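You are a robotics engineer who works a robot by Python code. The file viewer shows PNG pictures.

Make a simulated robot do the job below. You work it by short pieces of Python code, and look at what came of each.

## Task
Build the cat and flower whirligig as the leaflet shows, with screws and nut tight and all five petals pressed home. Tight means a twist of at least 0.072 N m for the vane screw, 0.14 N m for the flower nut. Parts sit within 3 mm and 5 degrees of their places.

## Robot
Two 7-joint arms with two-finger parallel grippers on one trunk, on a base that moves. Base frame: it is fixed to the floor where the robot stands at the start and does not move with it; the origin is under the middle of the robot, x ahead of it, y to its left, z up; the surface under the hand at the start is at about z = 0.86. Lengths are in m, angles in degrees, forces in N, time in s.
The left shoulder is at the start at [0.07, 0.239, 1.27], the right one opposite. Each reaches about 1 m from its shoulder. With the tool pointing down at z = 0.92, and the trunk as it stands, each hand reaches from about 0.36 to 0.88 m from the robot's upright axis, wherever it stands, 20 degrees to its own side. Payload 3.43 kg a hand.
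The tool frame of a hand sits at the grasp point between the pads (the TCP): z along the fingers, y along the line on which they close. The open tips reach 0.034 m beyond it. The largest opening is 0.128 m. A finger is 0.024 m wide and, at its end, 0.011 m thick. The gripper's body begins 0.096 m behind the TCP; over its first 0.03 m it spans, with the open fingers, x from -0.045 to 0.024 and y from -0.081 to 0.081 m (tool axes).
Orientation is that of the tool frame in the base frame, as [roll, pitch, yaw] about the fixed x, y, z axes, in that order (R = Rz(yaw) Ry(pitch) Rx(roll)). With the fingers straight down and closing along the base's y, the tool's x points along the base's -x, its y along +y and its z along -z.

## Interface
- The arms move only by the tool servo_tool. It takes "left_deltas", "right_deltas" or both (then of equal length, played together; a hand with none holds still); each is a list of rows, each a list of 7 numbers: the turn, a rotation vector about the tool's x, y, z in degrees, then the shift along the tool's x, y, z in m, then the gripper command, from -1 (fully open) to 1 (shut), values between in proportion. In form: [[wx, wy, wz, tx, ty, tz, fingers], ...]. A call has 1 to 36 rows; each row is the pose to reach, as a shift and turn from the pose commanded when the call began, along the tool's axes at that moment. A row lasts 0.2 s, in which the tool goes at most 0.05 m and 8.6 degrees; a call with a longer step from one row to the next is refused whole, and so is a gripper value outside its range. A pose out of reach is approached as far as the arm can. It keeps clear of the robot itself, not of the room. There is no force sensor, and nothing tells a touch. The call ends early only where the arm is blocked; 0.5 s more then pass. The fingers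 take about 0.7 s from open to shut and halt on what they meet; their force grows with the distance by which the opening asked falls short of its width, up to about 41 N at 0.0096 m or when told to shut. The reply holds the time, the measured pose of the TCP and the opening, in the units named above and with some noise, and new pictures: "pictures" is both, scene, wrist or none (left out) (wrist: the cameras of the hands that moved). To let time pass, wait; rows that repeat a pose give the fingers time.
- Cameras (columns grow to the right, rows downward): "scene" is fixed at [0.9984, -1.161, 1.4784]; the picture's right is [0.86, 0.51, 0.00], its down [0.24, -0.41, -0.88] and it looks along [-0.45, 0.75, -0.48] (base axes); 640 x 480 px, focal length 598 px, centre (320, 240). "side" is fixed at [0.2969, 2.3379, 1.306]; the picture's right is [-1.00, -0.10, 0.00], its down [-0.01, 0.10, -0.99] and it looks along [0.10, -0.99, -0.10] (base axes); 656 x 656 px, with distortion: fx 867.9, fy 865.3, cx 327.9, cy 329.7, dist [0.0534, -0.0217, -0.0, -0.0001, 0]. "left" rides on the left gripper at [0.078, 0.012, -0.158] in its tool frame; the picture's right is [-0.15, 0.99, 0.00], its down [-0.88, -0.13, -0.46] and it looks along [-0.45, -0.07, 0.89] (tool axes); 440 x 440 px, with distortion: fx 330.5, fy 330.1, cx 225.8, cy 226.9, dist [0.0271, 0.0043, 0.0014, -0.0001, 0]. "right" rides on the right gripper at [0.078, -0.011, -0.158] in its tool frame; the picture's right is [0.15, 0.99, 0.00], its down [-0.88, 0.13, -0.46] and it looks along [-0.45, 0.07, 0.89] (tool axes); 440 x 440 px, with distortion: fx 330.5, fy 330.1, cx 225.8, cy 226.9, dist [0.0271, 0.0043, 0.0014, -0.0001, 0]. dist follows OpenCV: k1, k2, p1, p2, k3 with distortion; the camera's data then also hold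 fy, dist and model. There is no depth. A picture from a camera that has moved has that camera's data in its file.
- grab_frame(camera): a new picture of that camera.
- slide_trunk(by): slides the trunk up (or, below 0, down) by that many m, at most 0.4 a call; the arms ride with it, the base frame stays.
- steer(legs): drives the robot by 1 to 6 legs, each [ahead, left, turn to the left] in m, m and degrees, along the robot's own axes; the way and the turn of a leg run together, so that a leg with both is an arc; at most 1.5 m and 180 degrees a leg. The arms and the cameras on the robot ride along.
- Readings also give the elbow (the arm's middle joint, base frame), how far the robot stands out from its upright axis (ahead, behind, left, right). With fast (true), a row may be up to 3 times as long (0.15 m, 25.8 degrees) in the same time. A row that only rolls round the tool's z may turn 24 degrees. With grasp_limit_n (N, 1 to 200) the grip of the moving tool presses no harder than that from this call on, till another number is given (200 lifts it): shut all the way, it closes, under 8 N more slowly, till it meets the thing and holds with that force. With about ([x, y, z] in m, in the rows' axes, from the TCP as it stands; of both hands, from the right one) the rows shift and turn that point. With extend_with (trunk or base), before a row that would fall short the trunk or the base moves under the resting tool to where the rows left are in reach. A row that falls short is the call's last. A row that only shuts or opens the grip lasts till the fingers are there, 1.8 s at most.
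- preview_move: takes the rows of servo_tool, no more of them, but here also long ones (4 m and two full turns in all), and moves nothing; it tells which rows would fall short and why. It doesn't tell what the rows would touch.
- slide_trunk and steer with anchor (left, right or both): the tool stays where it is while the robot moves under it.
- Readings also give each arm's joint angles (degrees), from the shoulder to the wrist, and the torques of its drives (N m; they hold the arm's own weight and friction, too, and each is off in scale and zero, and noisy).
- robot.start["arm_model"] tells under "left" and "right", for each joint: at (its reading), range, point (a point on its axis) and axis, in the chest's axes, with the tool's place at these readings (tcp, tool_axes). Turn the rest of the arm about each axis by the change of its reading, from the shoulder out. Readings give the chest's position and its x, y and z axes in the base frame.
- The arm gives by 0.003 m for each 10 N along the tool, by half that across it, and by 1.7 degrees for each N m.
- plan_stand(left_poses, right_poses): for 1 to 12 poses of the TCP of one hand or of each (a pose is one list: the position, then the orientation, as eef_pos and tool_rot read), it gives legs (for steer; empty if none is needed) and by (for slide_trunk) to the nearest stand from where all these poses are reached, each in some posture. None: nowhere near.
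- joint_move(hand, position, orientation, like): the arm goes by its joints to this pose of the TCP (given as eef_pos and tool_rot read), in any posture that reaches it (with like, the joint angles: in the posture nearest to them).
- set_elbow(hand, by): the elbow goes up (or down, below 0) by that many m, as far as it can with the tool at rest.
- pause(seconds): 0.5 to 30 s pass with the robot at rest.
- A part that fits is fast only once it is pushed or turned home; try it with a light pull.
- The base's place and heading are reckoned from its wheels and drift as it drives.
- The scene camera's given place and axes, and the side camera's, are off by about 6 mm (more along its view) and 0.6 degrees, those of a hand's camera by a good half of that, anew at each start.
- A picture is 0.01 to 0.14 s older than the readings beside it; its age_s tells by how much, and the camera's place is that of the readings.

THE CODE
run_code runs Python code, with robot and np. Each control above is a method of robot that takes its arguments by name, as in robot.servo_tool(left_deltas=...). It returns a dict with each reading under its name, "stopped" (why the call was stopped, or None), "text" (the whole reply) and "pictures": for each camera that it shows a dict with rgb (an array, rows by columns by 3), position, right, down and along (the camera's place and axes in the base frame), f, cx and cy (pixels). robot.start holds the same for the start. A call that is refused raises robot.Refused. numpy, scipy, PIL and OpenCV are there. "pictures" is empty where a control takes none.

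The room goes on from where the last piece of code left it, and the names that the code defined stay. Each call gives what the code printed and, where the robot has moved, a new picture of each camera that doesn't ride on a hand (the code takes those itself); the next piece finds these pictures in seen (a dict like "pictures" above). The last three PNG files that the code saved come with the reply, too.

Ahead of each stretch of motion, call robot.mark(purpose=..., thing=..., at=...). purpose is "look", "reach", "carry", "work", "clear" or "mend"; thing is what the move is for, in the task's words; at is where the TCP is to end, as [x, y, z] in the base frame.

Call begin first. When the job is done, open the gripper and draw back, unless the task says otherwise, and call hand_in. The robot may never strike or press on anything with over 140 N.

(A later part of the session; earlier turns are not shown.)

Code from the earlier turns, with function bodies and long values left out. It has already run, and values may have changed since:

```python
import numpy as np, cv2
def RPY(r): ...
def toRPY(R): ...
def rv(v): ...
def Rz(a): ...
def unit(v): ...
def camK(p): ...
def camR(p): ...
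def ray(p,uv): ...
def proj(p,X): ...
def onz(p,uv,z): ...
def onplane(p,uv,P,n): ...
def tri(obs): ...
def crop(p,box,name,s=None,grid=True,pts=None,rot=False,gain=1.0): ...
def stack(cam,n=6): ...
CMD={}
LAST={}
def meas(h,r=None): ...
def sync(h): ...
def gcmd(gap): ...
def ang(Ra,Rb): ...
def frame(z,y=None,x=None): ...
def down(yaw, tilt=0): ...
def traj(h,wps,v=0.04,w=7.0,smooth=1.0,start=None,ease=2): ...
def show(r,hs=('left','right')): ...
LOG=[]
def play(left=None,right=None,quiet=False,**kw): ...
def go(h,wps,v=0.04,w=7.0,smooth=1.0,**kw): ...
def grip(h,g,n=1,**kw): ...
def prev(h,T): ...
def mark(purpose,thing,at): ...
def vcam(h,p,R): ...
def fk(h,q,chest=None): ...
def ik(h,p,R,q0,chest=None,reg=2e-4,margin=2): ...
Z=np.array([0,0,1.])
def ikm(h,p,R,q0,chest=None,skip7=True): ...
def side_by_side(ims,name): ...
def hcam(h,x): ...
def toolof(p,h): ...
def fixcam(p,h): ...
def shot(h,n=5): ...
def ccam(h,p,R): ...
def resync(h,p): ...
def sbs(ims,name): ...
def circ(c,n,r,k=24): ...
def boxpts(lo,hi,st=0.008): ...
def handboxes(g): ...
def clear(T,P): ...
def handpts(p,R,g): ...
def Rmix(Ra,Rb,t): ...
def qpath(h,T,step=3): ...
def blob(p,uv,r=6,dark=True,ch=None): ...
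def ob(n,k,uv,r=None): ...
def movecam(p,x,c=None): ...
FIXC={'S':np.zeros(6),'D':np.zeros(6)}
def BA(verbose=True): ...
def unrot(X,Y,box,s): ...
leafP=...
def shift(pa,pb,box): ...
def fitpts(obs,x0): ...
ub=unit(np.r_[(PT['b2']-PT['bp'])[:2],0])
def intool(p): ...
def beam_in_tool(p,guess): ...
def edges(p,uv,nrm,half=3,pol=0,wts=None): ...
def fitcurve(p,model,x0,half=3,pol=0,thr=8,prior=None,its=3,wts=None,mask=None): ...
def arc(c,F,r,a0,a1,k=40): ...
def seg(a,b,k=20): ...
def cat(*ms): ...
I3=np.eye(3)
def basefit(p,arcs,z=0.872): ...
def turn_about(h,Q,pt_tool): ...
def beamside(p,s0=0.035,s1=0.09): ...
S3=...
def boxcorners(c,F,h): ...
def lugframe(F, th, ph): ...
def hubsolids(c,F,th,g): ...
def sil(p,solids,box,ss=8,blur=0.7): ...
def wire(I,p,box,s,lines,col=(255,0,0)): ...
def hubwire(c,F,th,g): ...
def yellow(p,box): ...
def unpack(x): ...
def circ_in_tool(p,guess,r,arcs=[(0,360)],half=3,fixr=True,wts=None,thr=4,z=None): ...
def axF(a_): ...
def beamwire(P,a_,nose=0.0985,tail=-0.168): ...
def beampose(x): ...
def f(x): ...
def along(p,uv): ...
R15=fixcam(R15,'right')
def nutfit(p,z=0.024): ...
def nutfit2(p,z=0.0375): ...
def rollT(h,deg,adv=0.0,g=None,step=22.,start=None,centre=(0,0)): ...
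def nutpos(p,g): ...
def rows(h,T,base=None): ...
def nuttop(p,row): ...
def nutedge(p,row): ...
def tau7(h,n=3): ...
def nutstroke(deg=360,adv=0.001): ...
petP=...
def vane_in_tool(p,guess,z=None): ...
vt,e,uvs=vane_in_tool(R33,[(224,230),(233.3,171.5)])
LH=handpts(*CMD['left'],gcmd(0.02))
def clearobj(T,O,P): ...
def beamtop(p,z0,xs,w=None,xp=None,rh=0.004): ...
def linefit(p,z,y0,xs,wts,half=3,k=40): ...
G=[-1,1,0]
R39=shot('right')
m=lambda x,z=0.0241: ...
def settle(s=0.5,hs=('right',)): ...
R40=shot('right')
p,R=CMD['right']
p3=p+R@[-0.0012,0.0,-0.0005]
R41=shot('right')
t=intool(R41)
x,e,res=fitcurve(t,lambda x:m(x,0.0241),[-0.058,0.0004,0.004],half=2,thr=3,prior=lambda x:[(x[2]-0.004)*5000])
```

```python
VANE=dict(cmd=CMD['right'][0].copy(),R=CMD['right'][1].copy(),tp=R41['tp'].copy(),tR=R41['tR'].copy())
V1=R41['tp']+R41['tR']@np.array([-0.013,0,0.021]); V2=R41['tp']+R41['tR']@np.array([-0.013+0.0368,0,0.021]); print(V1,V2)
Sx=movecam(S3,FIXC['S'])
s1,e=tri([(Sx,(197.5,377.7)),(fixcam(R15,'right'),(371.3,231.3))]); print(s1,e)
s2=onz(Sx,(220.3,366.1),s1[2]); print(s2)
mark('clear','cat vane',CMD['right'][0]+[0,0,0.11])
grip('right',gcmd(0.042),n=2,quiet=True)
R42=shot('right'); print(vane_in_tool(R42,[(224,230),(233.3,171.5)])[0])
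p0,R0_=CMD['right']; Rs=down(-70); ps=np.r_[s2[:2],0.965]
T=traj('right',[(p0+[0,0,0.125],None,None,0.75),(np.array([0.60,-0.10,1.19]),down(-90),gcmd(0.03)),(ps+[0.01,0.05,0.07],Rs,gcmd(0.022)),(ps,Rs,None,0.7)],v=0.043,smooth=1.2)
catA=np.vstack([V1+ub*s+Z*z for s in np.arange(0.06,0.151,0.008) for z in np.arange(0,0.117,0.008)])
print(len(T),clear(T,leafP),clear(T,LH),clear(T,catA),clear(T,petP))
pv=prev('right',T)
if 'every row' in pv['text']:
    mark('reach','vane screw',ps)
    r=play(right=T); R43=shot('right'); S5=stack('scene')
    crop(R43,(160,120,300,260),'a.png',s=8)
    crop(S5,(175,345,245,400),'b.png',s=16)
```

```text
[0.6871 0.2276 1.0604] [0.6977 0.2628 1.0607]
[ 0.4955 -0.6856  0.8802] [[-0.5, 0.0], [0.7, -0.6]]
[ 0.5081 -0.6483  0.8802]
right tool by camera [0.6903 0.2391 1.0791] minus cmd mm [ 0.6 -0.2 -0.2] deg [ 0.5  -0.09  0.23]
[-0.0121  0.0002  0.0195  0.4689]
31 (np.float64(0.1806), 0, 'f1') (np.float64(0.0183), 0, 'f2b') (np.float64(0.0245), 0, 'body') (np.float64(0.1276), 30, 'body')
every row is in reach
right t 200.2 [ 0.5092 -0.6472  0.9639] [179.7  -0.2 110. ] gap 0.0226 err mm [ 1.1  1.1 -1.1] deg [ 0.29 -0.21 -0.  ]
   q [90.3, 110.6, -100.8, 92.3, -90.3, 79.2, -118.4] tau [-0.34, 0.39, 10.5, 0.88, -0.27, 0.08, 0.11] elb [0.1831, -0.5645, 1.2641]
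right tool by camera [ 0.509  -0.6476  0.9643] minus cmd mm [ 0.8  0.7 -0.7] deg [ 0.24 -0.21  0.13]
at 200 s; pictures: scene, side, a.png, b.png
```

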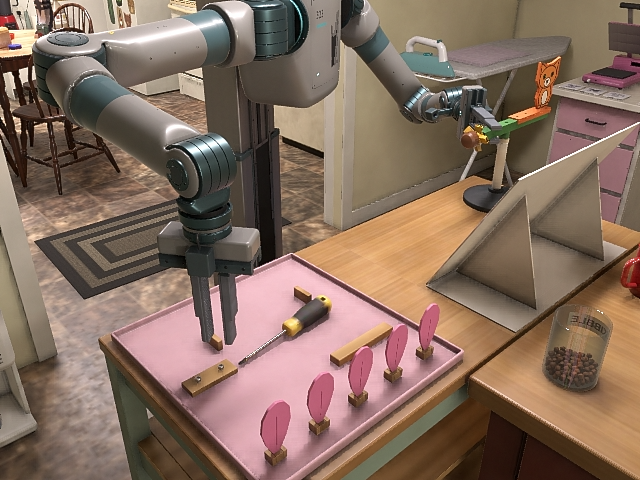

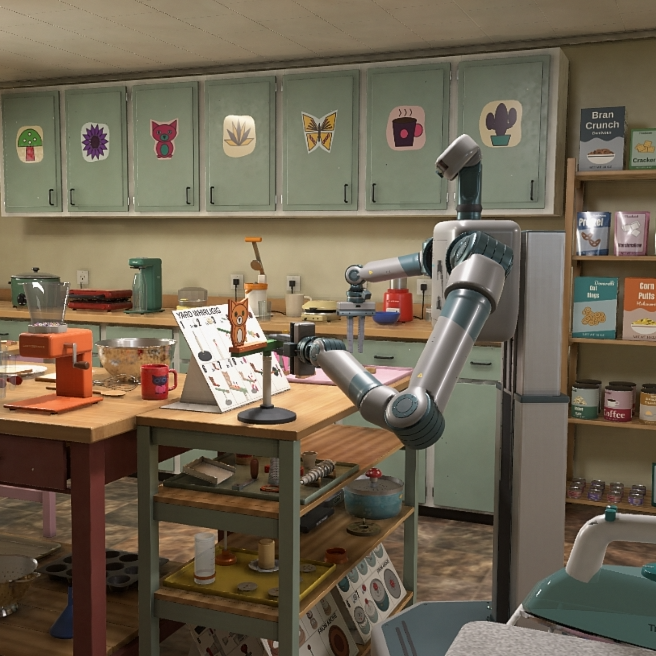

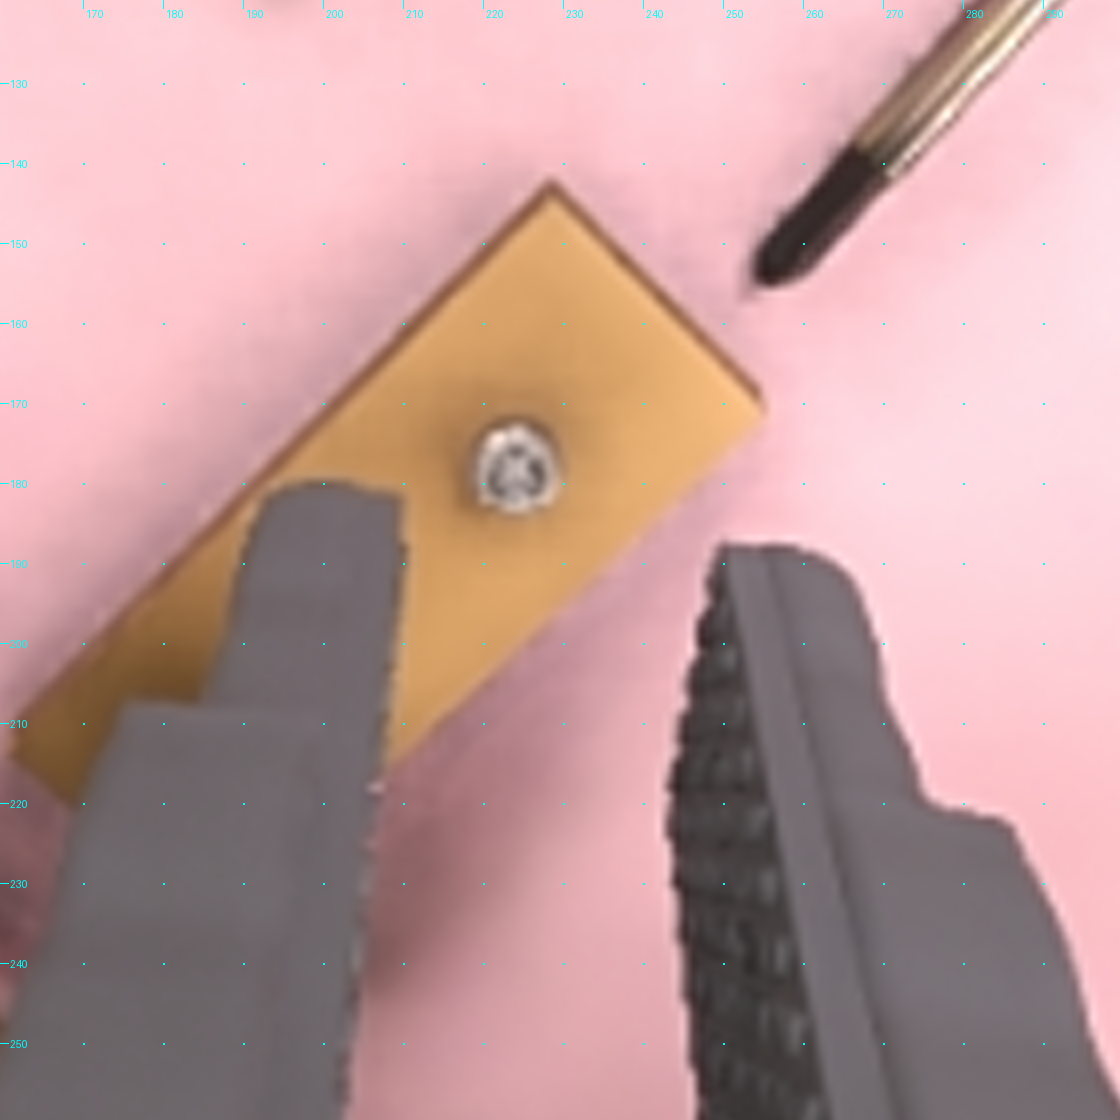

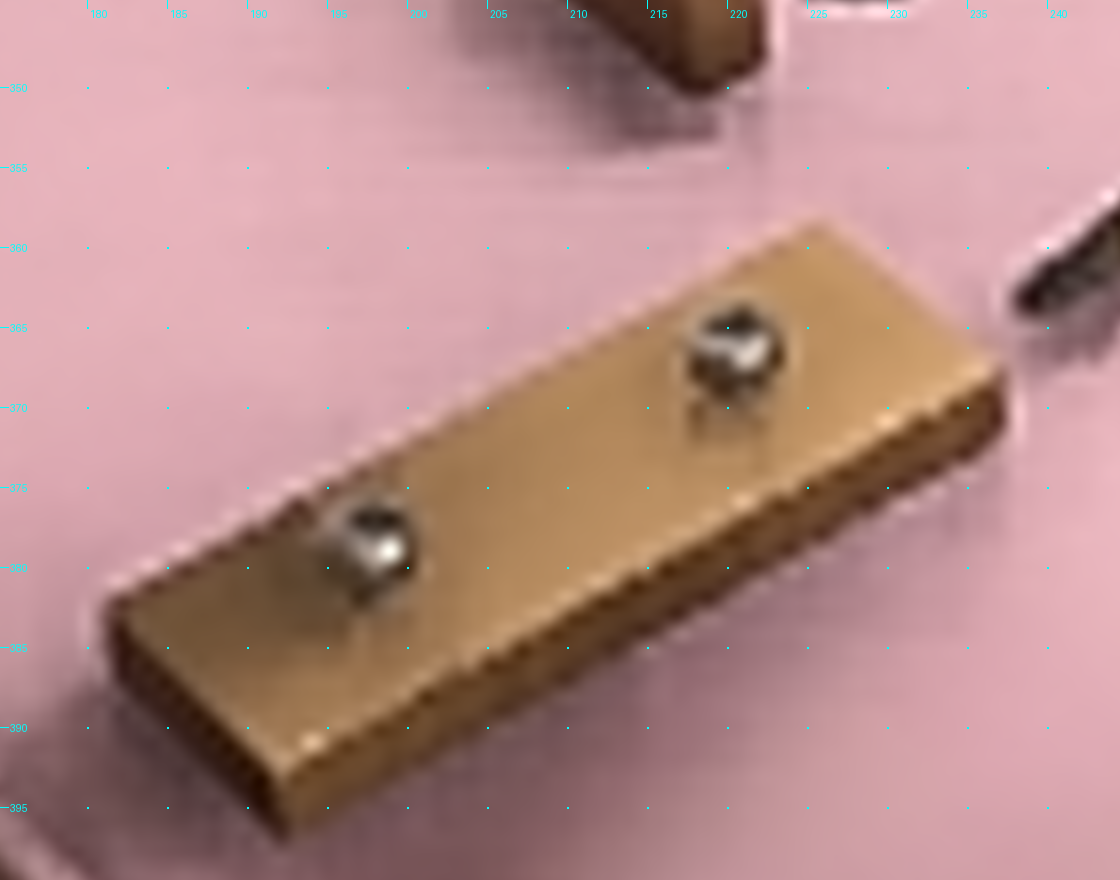

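```python
Sx=movecam(S5,FIXC['S']); R15f=fixcam(R15,'right')
print('corner',*tri([(R43,(228.3,143.4)),(Sx,(225.7,358.3)),(R15f,(376.5,162.2))]))
print('corner2',*tri([(R43,(255.2,170.6)),(Sx,(237.2,367.5))]))
hd,e=tri([(R43,(224.0,178.9)),(Sx,(220.7,365.6))]); print('head',hd,e)
print('floor (driver tip)',*tri([(R43,(254.3,154.3)),(Sx,(238,363.3))]))
hd=onz(R43,(224.0,178.9),0.8808); print(hd)
ps=hd+np.r_[(CMD['right'][0]-R43['tp'])[:2],0]; ps[2]=0.9125
mark('reach','vane screw',ps)
r=go('right',[(ps,None,gcmd(0.018))],v=0.018,smooth=0.6)
R44=shot('right'); S6=stack('scene')
sbs([crop(R44,(195,170,260,235),None,s=13),crop(S6,(195,335,245,385),None,s=16)],'a.png')
```

```text
corner [ 0.4986 -0.6255  0.8743] [[-0.0, -0.9], [-0.4, 0.2], [1.0, 0.1]]
corner2 [ 0.5273 -0.6338  0.8752] [[0.7, -0.2], [-0.4, 0.1]]
head [ 0.5086 -0.649   0.8818] [[1.0, -0.2], [-0.5, 0.0]]
floor (driver tip) [ 0.5207 -0.6237  0.8731] [[0.8, -0.2], [-0.4, 0.1]]
[ 0.5081 -0.6498  0.8808]
right t 201.9 [ 0.5086 -0.6494  0.9107] [179.8  -0.4 110.1] gap 0.0185 err mm [ 1.3  1.1 -1.8] deg [ 0.44 -0.05  0.1 ]
   q [92.2, 108.7, -111.0, 89.6, -90.3, 70.9, -119.1] tau [0.09, -2.0, 9.49, -0.14, -0.21, 0.07, -0.06] elb [0.198, -0.5691, 1.2592]
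right tool by camera [ 0.5092 -0.651   0.9099] minus cmd mm [ 1.9 -0.5 -2.6] deg [ 0.39 -0.15  0.07]
at 202 s; pictures: scene, side, a.png
```

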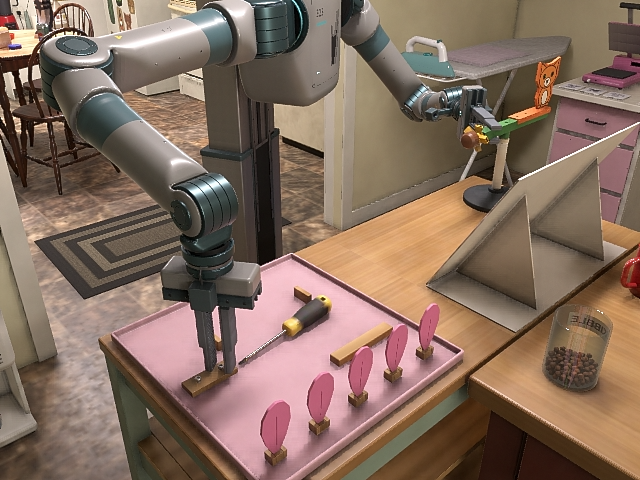

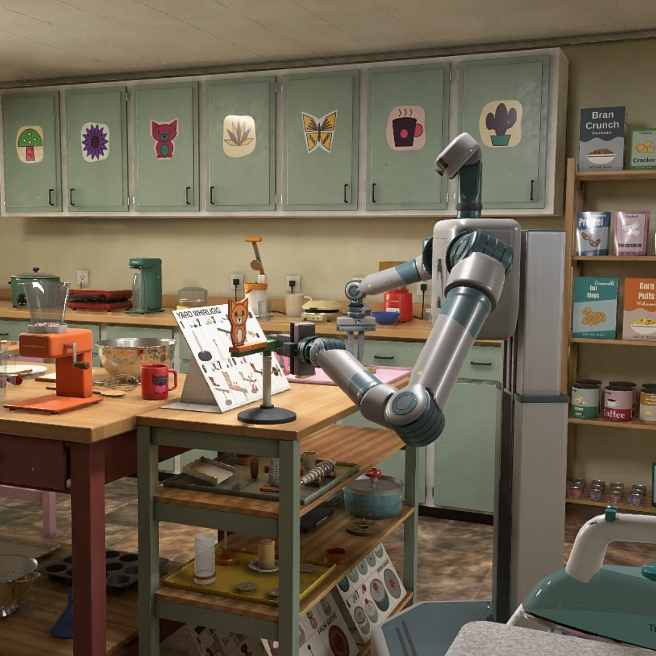

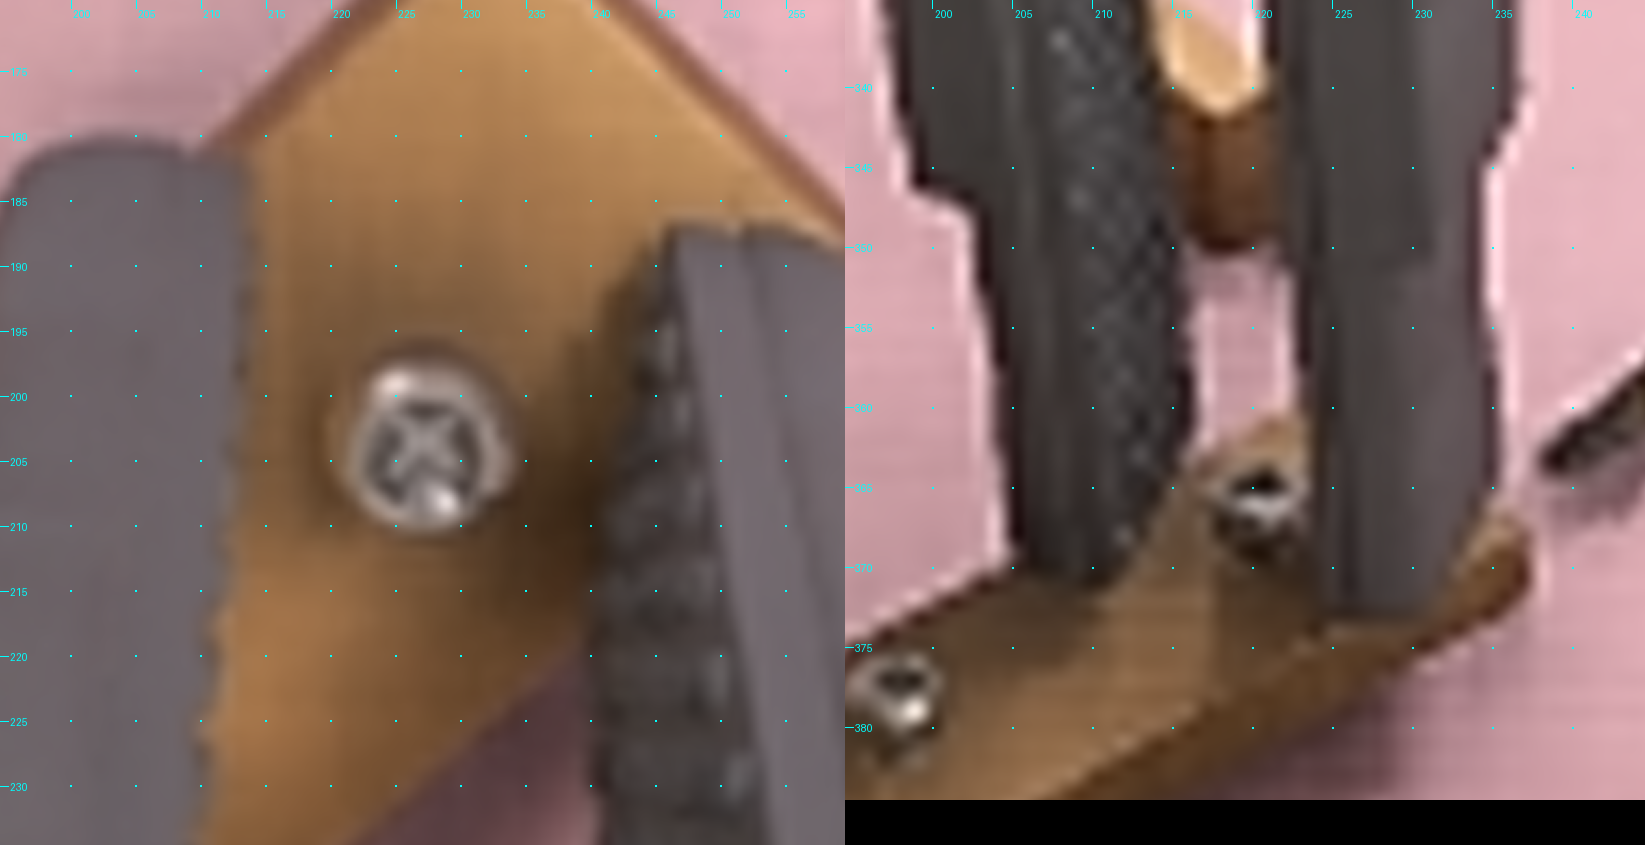

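```python
print(onplane(intool(R44),(227.3,204.8),[0,0,0.029],[0,0,1]))
r=grip('right',1,grasp_limit_n=15)
R45=shot('right')
p0=CMD['right'][0].copy()
offR=np.array([0.0009,0.0005,0.0012])
pv1=V1+[0,0,0.044+0.012]-offR
T=traj('right',[(p0+[0,0,0.02],None,None,0.25),(p0+[0,0,0.09],None,None,0.8),(np.array([0.61,-0.15,1.19]),None,None),(pv1-ub*0.02+[0,0,0.075],None,None),(pv1+[0,0,0.03],None,None,0.6),(pv1,None,None,0.5)],v=0.043,smooth=1.0)
print(len(T),clear(T,leafP),clear(T,LH),clear(T,catA),clear(T,petP))
pv=prev('right',T)
if 'every row' in pv['text'] and 0.004<r['right_finger_gap']<0.009:
    mark('carry','vane screw',pv1)
    r=play(right=T); R46=shot('right'); S7=stack('scene'); D9=stack('side')
    sbs([crop(R45,(195,170,260,235),None,s=12),crop(R46,(195,160,260,235),None,s=12)],'a.png')
    sbs([crop(S7,(495,80,555,135),None,s=14),crop(D9,(235,315,285,360),None,s=16)],'b.png')
```

```text
[ 0.0002 -0.      0.029 ]
right t 202.9 [ 0.5081 -0.6502  0.9115] [179.8  -0.3 110.1] gap 0.0077 err mm [ 0.8  0.3 -1. ] deg [ 0.35 -0.09  0.1 ]
   q [92.0, 108.7, -110.8, 89.7, -90.4, 71.0, -119.0] tau [0.24, -1.27, 8.39, 0.44, -0.24, 0.0, -0.01] elb [0.198, -0.5691, 1.2592]
right tool by camera [ 0.5077 -0.649   0.9117] minus cmd mm [ 0.4  1.5 -0.8] deg [0.26 0.11 0.17]
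32 (np.float64(0.1849), 14, 'body') (np.float64(0.0351), 29, 'f2b') (np.float64(0.0383), 31, 'f1b') (np.float64(0.0981), 0, 'body')
every row is in reach
right t 210.5 [0.6884 0.2271 1.116 ] [179.8  -0.3 110. ] gap 0.0077 err mm [2.2 0.  0.8] deg [ 0.35 -0.09 -0.  ]
   q [97.4, 10.3, -87.3, 91.0, -82.8, 93.6, -19.0] tau [27.5, 0.81, 10.06, 0.09, -0.26, 0.02, -0.09] elb [0.6579, -0.1109, 1.3287]
right tool by camera [0.6885 0.2269 1.1176] minus cmd mm [ 2.3 -0.1  2.4] deg [0.24 0.03 0.17]
at 211 s; pictures: scene, side, a.png, b.png
```

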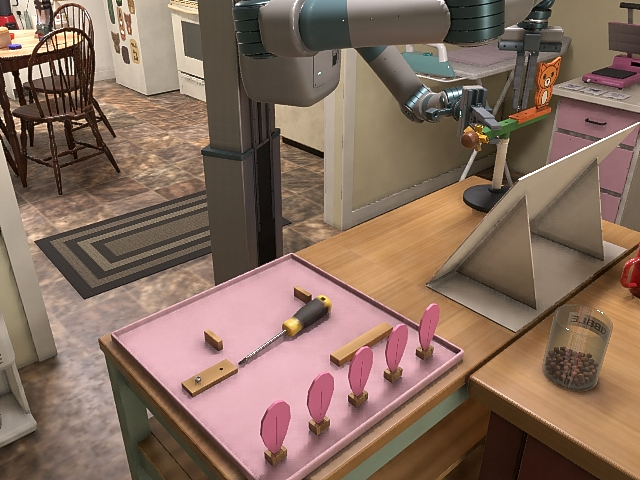

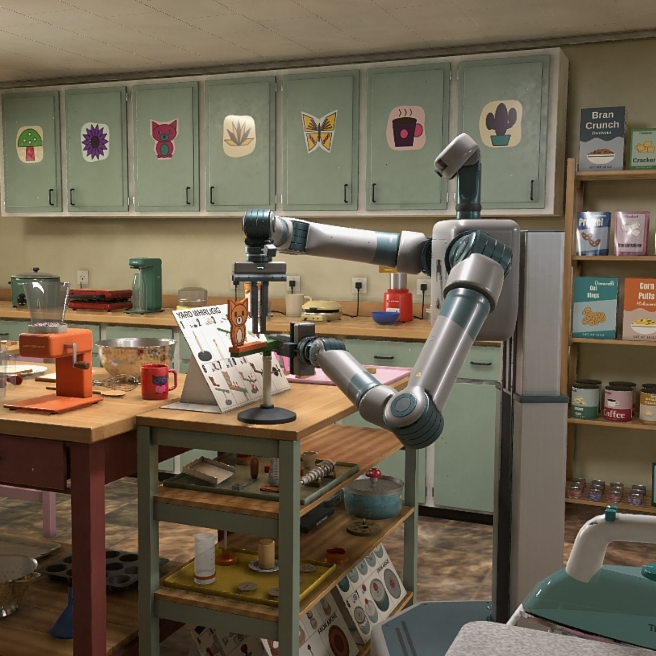

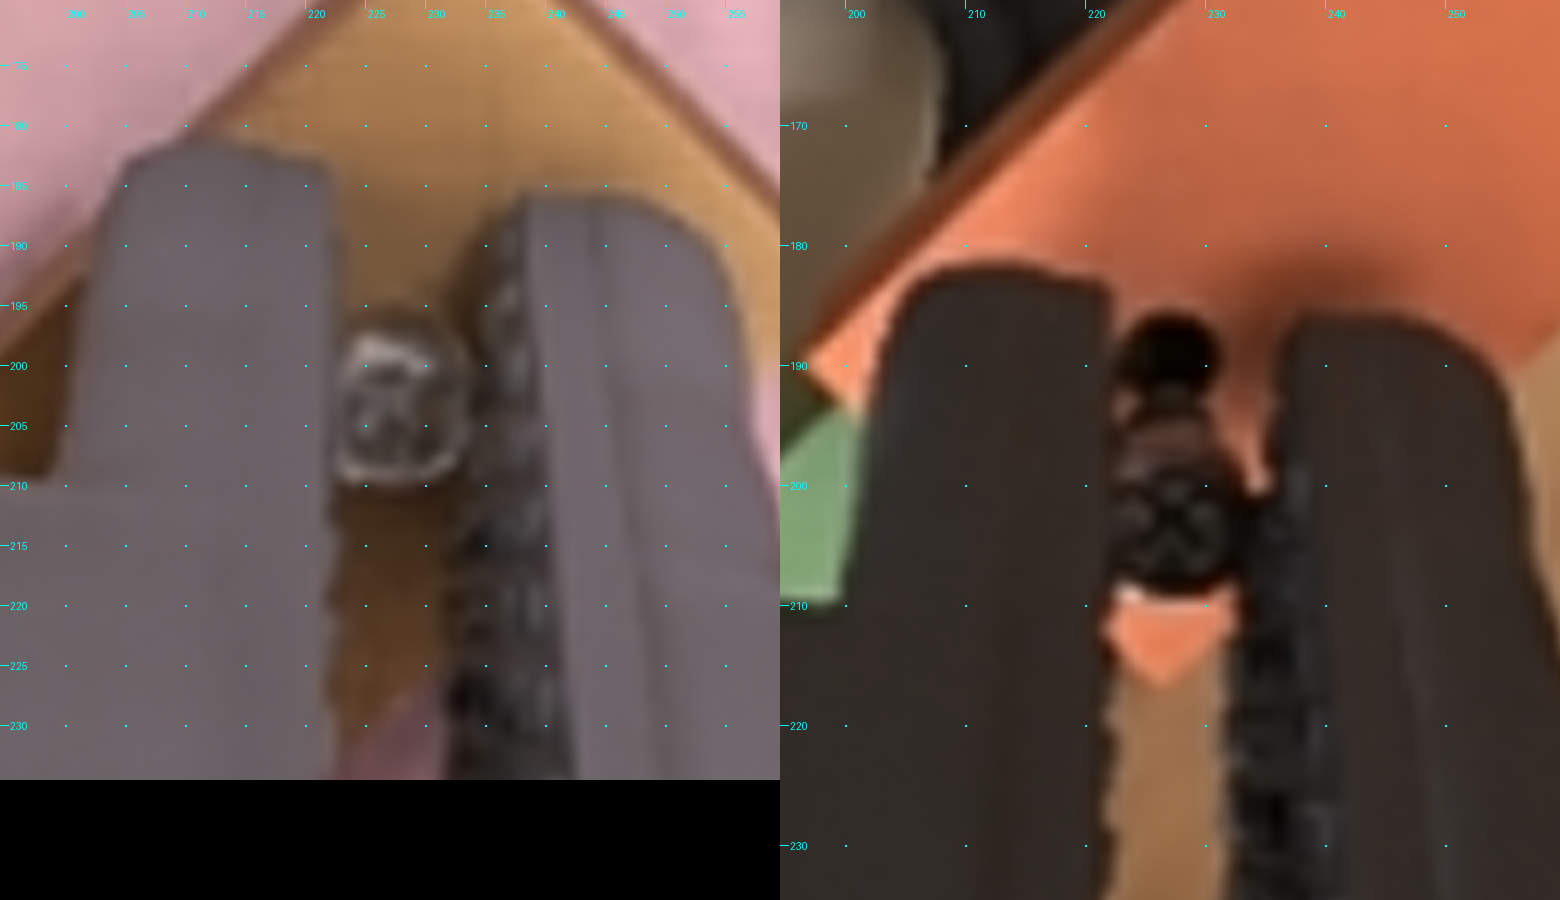

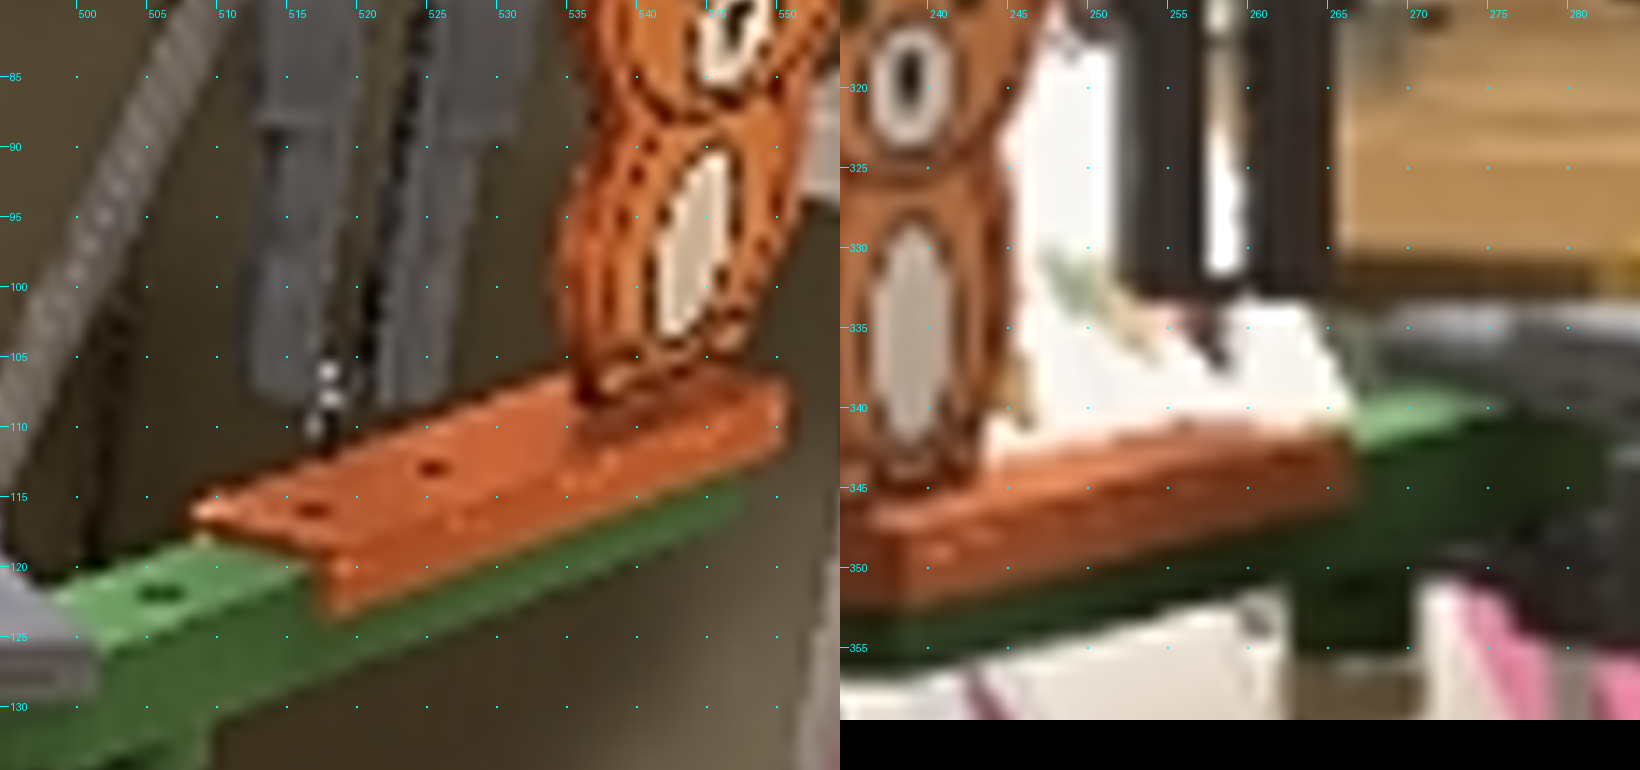

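```python
t=intool(R46)
q=proj(R46,V2)[0]; c2,d2=blob(R46,q,7,ch=0); print(q,c2,d2)
m=lambda x:arc([x[0],x[1],0.0566],I3,x[2],-110,110,30)
xh,e,res=fitcurve(t,m,[0,0,0.0027],half=2,wts=[1,0,0],prior=lambda x:[(x[2]-0.0027)*5000]); print(xh,res)
c1=proj(t,[xh[0],xh[1],0.0566])[0]; print(c1)
for z in (0.055,0.0566,0.058):
    A1,A2=onplane(t,c1,[0,0,z],Z),onplane(t,c2,[0,0,z],Z); print(z,A1,np.linalg.norm(A2-A1))
print('head',onplane(t,(227.2,203.6),[0,0,0.030],Z),'tip edge',onplane(t,(226.8,193.0),[0,0,0.045],Z))
crop(R46,(215,180,240,215),'a.png',s=28,gain=2.5,pts=np.vstack([proj(t,circ([0.0005,0,0.045],Z,0.002)),proj(t,circ([0.0005,0,0.031],Z,0.004))]))
```

```text
[266.2196 149.7943] [267.695  151.6829] 8.538901539598985
[-0.0001  0.      0.0027] 0.0940339113423175
[227.0958 189.3263]
0.055 [ 0.0005 -0.0001  0.055 ] 0.03644859309656343
0.0566 [-0.0001  0.      0.0566] 0.03672498951606571
0.058 [-0.0006  0.0001  0.058 ] 0.03696683638313022
head [ 0.0005 -0.0001  0.03  ] tip edge [ 0.0016 -0.0005  0.045 ]
at 211 s; pictures: a.png
```

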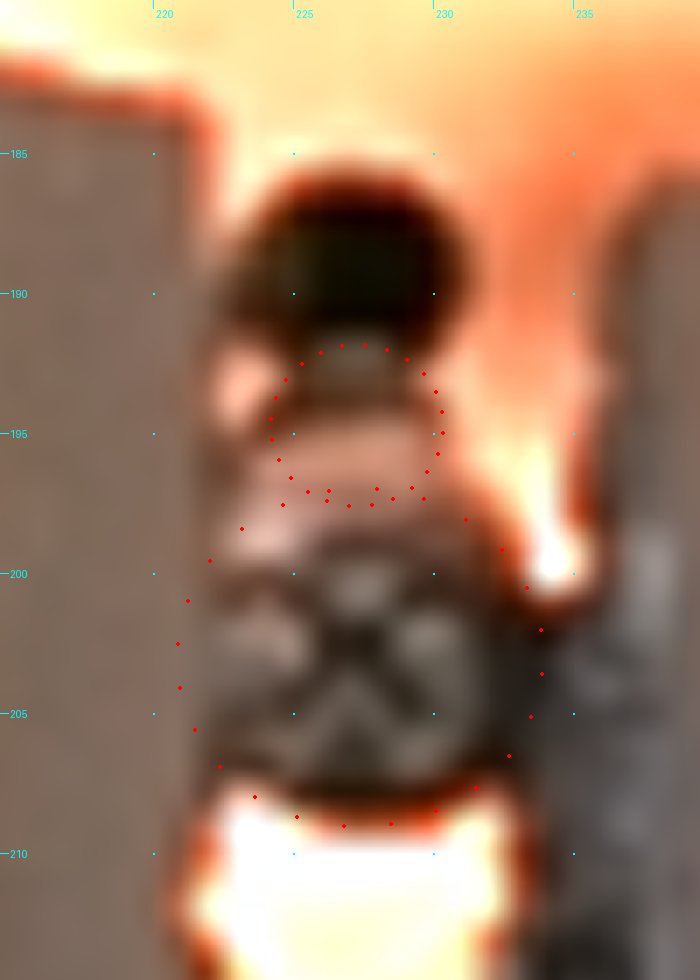

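```python
p,R=CMD['right']; p2=p+R@[-0.0006,0,0.0095]
mark('carry','vane screw',p2)
r=go('right',[(p2,None,None)],v=0.005,smooth=0.5)
R47=shot('right'); t=intool(R47)
def hole1_from2(p,z,guess,sgn=1):
    t=intool(p); c2,d2=blob(p,guess,7,ch=0); A2=onplane(t,c2,[0,0,z],Z); return A2-sgn*0.0368*(p['tR'].T@ub),c2
d12=onplane(intool(R46),c2,[0,0,0.0566],Z)-np.array([xh[0],xh[1],0.0566]); print(d12)
c2b,_=blob(R47,proj(R47,V2)[0]+[1.5,1.9],7,ch=0)
for z in (0.046,0.047,0.048): print(z,onplane(t,c2b,[0,0,z],Z)-d12)
crop(R47,(215,180,240,215),'a.png',s=28,gain=2.5,pts=np.vstack([proj(t,circ([0.0005,0,0.045],Z,0.002))]))
```

```text
right t 211.7 [0.6885 0.2266 1.1066] [179.9  -0.3 110.1] gap 0.0077 err mm [2.1 0.1 0.9] deg [0.32 0.01 0.1 ]
   q [96.6, 10.5, -87.8, 91.4, -83.6, 93.0, -18.9] tau [26.8, 0.38, 9.83, -0.08, -0.36, -0.05, 0.17] elb [0.6587, -0.1113, 1.3245]
right tool by camera [0.6878 0.2275 1.1063] minus cmd mm [1.4 1.  0.6] deg [0.23 0.08 0.15]
[ 0.0294  0.0221 -0.    ]
0.046 [0.0009 0.0002 0.046 ]
0.047 [0.0006 0.0004 0.047 ]
0.048 [0.0004 0.0006 0.048 ]
at 212 s; pictures: scene, side, a.png
```

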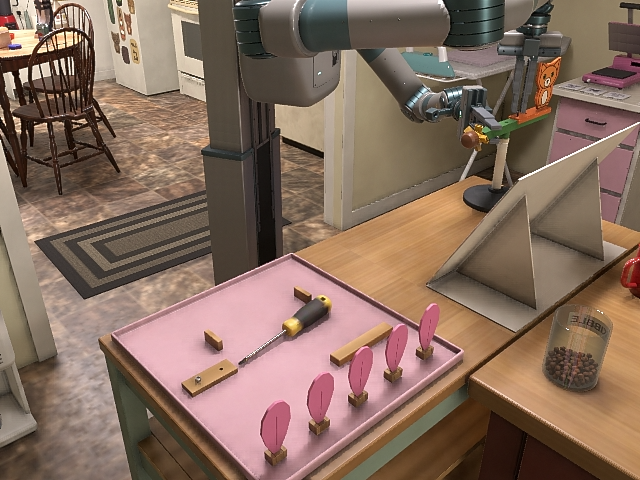

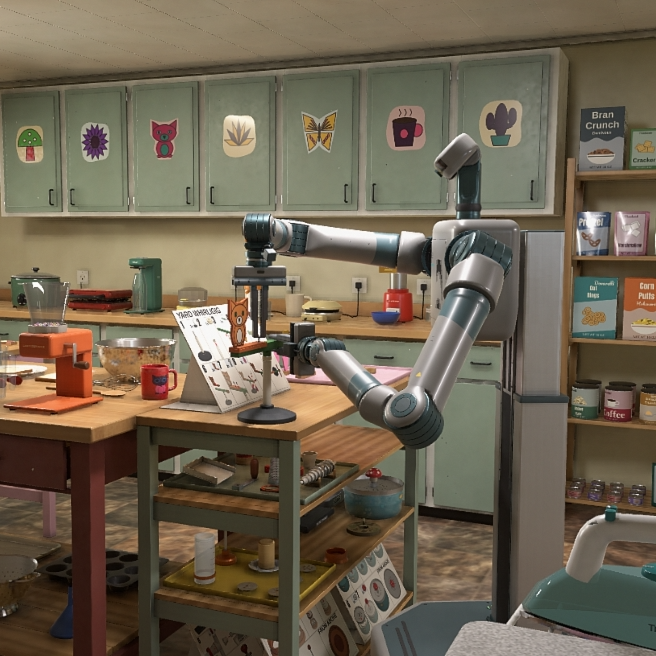

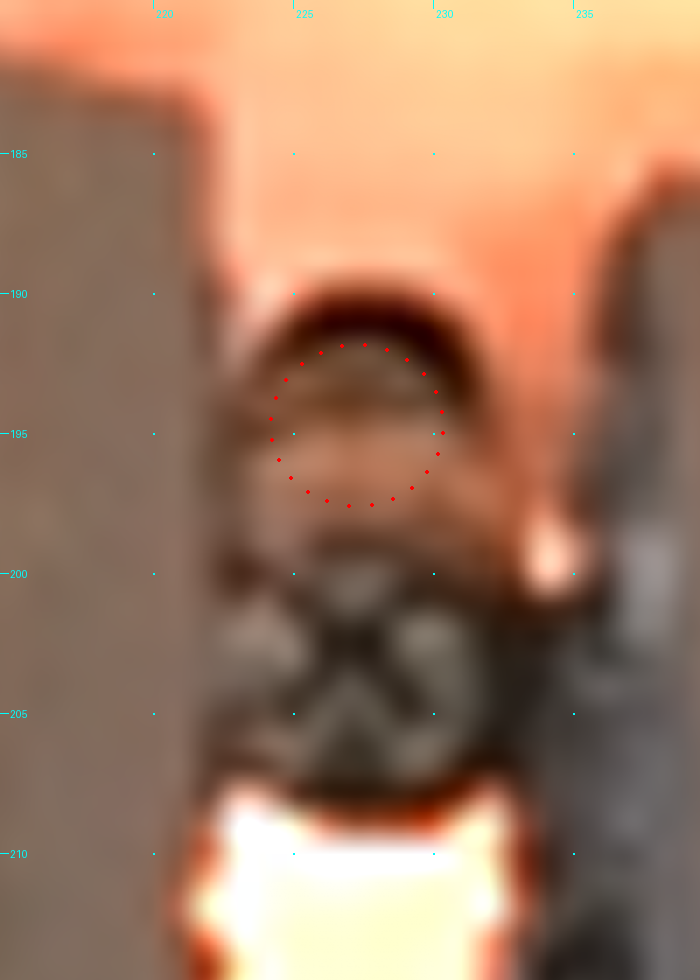

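```python
p,R=CMD['right']; p2=p+R@[0.0001,0.0002,0.0095]
mark('carry','vane screw',p2)
r=go('right',[(p2,None,None)],v=0.003,smooth=0.4)
R48=shot('right'); t=intool(R48); D10=stack('side')
c2b,_=blob(R48,proj(R48,V2)[0]+[1.5,1.9],7,ch=0)
for z in (0.037,0.039,0.041): print(z,onplane(t,c2b,[0,0,z],Z)-d12)
sbs([crop(R48,(215,180,240,215),None,s=24,gain=2.5,pts=np.vstack([proj(t,circ([0.0005,0,0.031],Z,0.004))])),crop(D10,(240,320,280,355),None,s=22)],'a.png')
```

```text
right t 213.0 [0.6887 0.2273 1.1022] [179.7  -0.3 110.1] gap 0.0079 err mm [2.2 0.6 6. ] deg [ 0.38 -0.18  0.1 ]
   q [96.2, 10.5, -88.0, 91.5, -84.1, 92.6, -19.0] tau [20.63, 0.29, 5.17, 0.17, -0.49, 0.28, 0.09] elb [0.6575, -0.1128, 1.3214]
right tool by camera [0.6882 0.2252 1.1024] minus cmd mm [ 1.6 -1.4  6.2] deg [ 0.3  -0.05  0.18]
0.037 [ 0.0015 -0.0011  0.037 ]
0.039 [ 0.001  -0.0008  0.039 ]
0.041 [ 0.0005 -0.0004  0.041 ]
at 213 s; pictures: scene, side, a.png
```

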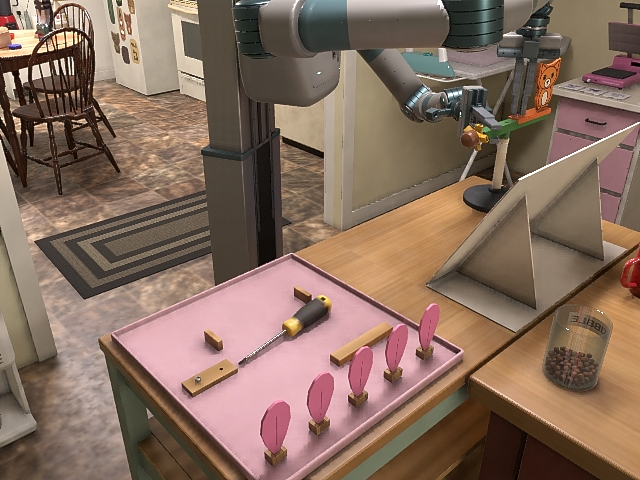

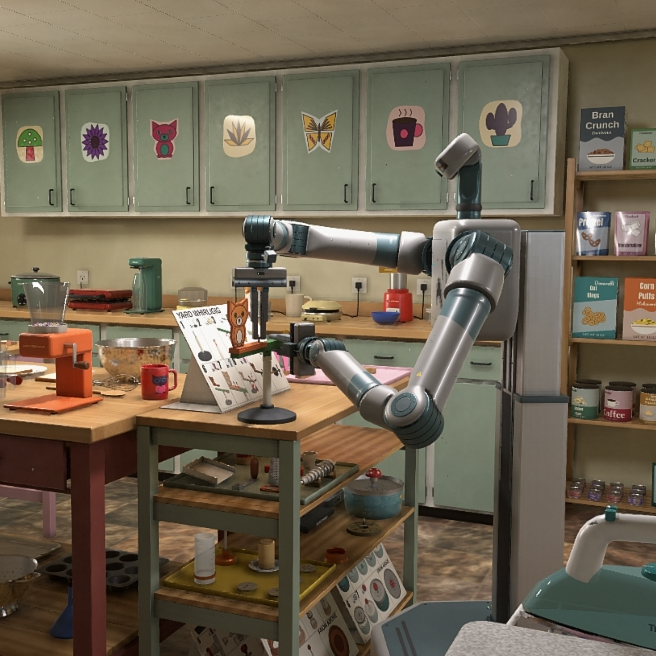

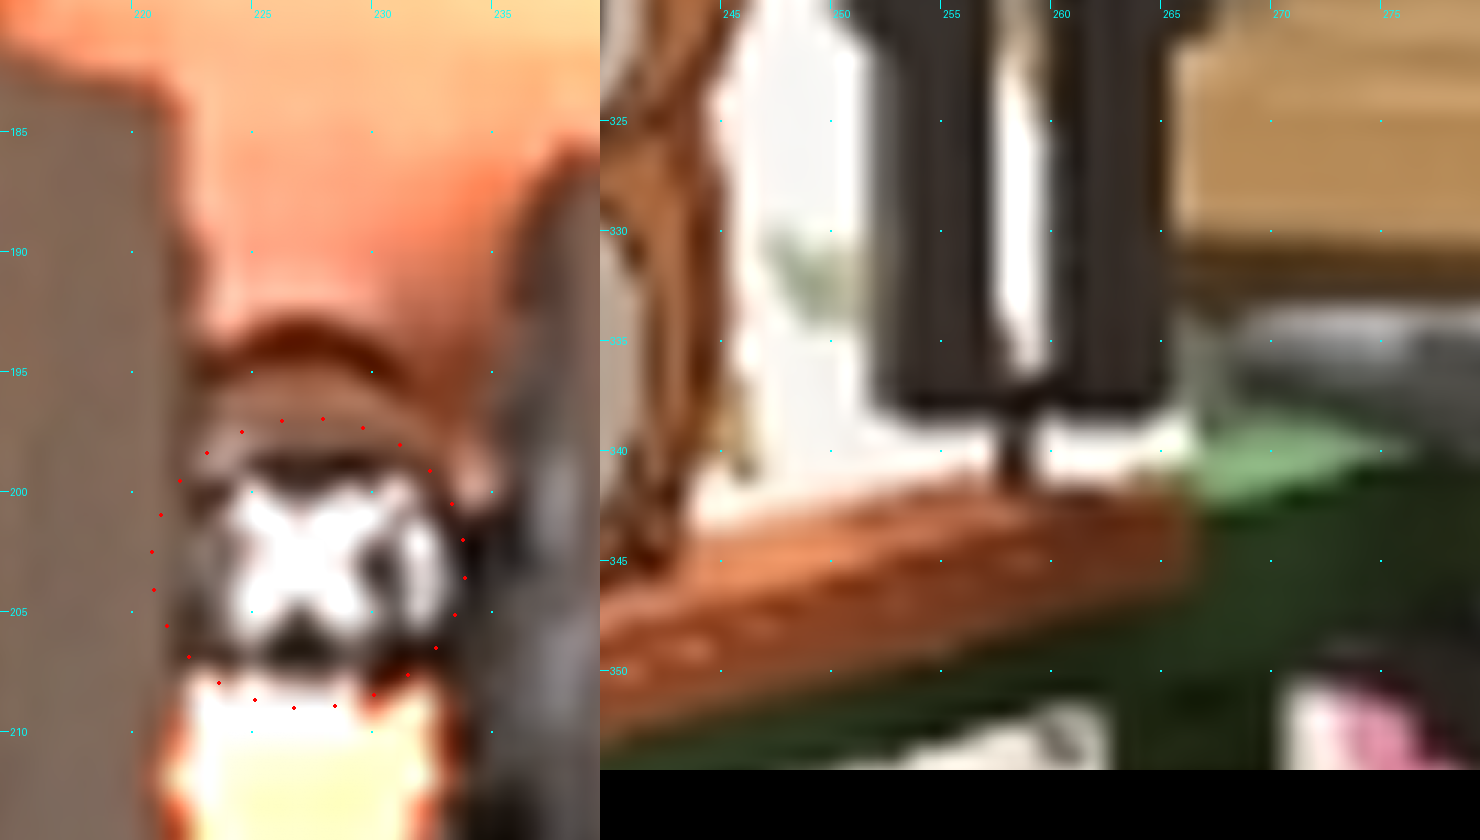

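```python
t=intool(R42); vt42=vane_in_tool(R42,[(224,230),(233.3,171.5)]); print(vt42)
m=lambda x,z:arc([x[0],x[1],z],I3,x[2],95,265,30)
for zv in (0.0195,0.0205):
    A1=onplane(t,vt42[2][0],[0,0,zv],Z);A2=onplane(t,vt42[2][1],[0,0,zv],Z)
    x,e,res=fitcurve(t,lambda x:m(x,zv+0.003),[-0.058,0.0004,0.004],half=2,thr=3,prior=lambda x:[(x[2]-0.004)*5000])
    l1=linefit(R42,zv+.003,0.011,(-0.085,-0.035),G)[:3];l2=linefit(R42,zv+.003,-0.0112,(-0.075,-0.035),G)[:3]
    print(zv,'v1',A1,'v2',A2,'pivot',x,l1,l2,'b1-v1',(x[0]+.0445-A1[0])*1e3)
p,R=CMD['right']; p2=p+R@[0,0,-0.0045]
mark('mend','vane screw',p2)
r=play(right=[(p2,R,1)]*3)
R49=shot('right')
sbs([crop(R46,(255,140,280,165),None,s=24,gain=4),crop(R46,(215,178,240,203),None,s=24,gain=4),crop(R49,(215,185,240,215),None,s=22,gain=2.5)],'a.png')
crop(R49,(120,100,330,300),'b.png',s=5)
```

```text
(array([-0.0121,  0.0002,  0.0195,  0.4689]), array([ 0., -0.,  0.,  0.]), [array([224.5971, 229.7444]), array([234.9909, 170.8838])])
0.0195 v1 [-0.0121  0.0002  0.0195] v2 [0.0247 0.0005 0.0195] pivot [-0.0563  0.0002  0.004 ] (np.float64(11.17), np.float64(0.24), np.float64(0.09)) (np.float64(-10.82), np.float64(0.3), np.float64(0.08)) b1-v1 0.26851800017584776
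0.0205 v1 [-0.0126  0.0002  0.0205] v2 [0.0244 0.0005 0.0205] pivot [-0.0571  0.0003  0.004 ] (np.float64(11.31), np.float64(0.22), np.float64(0.1)) (np.float64(-10.8), np.float64(0.25), np.float64(0.11)) b1-v1 -0.0005060685440913537
right t 213.7 [0.6886 0.227  1.1026] [179.8  -0.4 110.1] gap 0.0079 err mm [2.1 0.3 1.9] deg [ 0.44 -0.05  0.1 ]
   q [96.3, 10.5, -87.9, 91.6, -84.0, 92.6, -18.9] tau [25.87, 1.36, 8.7, 0.28, -0.21, 0.41, 0.1] elb [0.6575, -0.1128, 1.3214]
right tool by camera [0.6881 0.2249 1.1028] minus cmd mm [ 1.5 -1.7  2.1] deg [0.31 0.05 0.16]
at 214 s; pictures: scene, side, a.png, b.png
```

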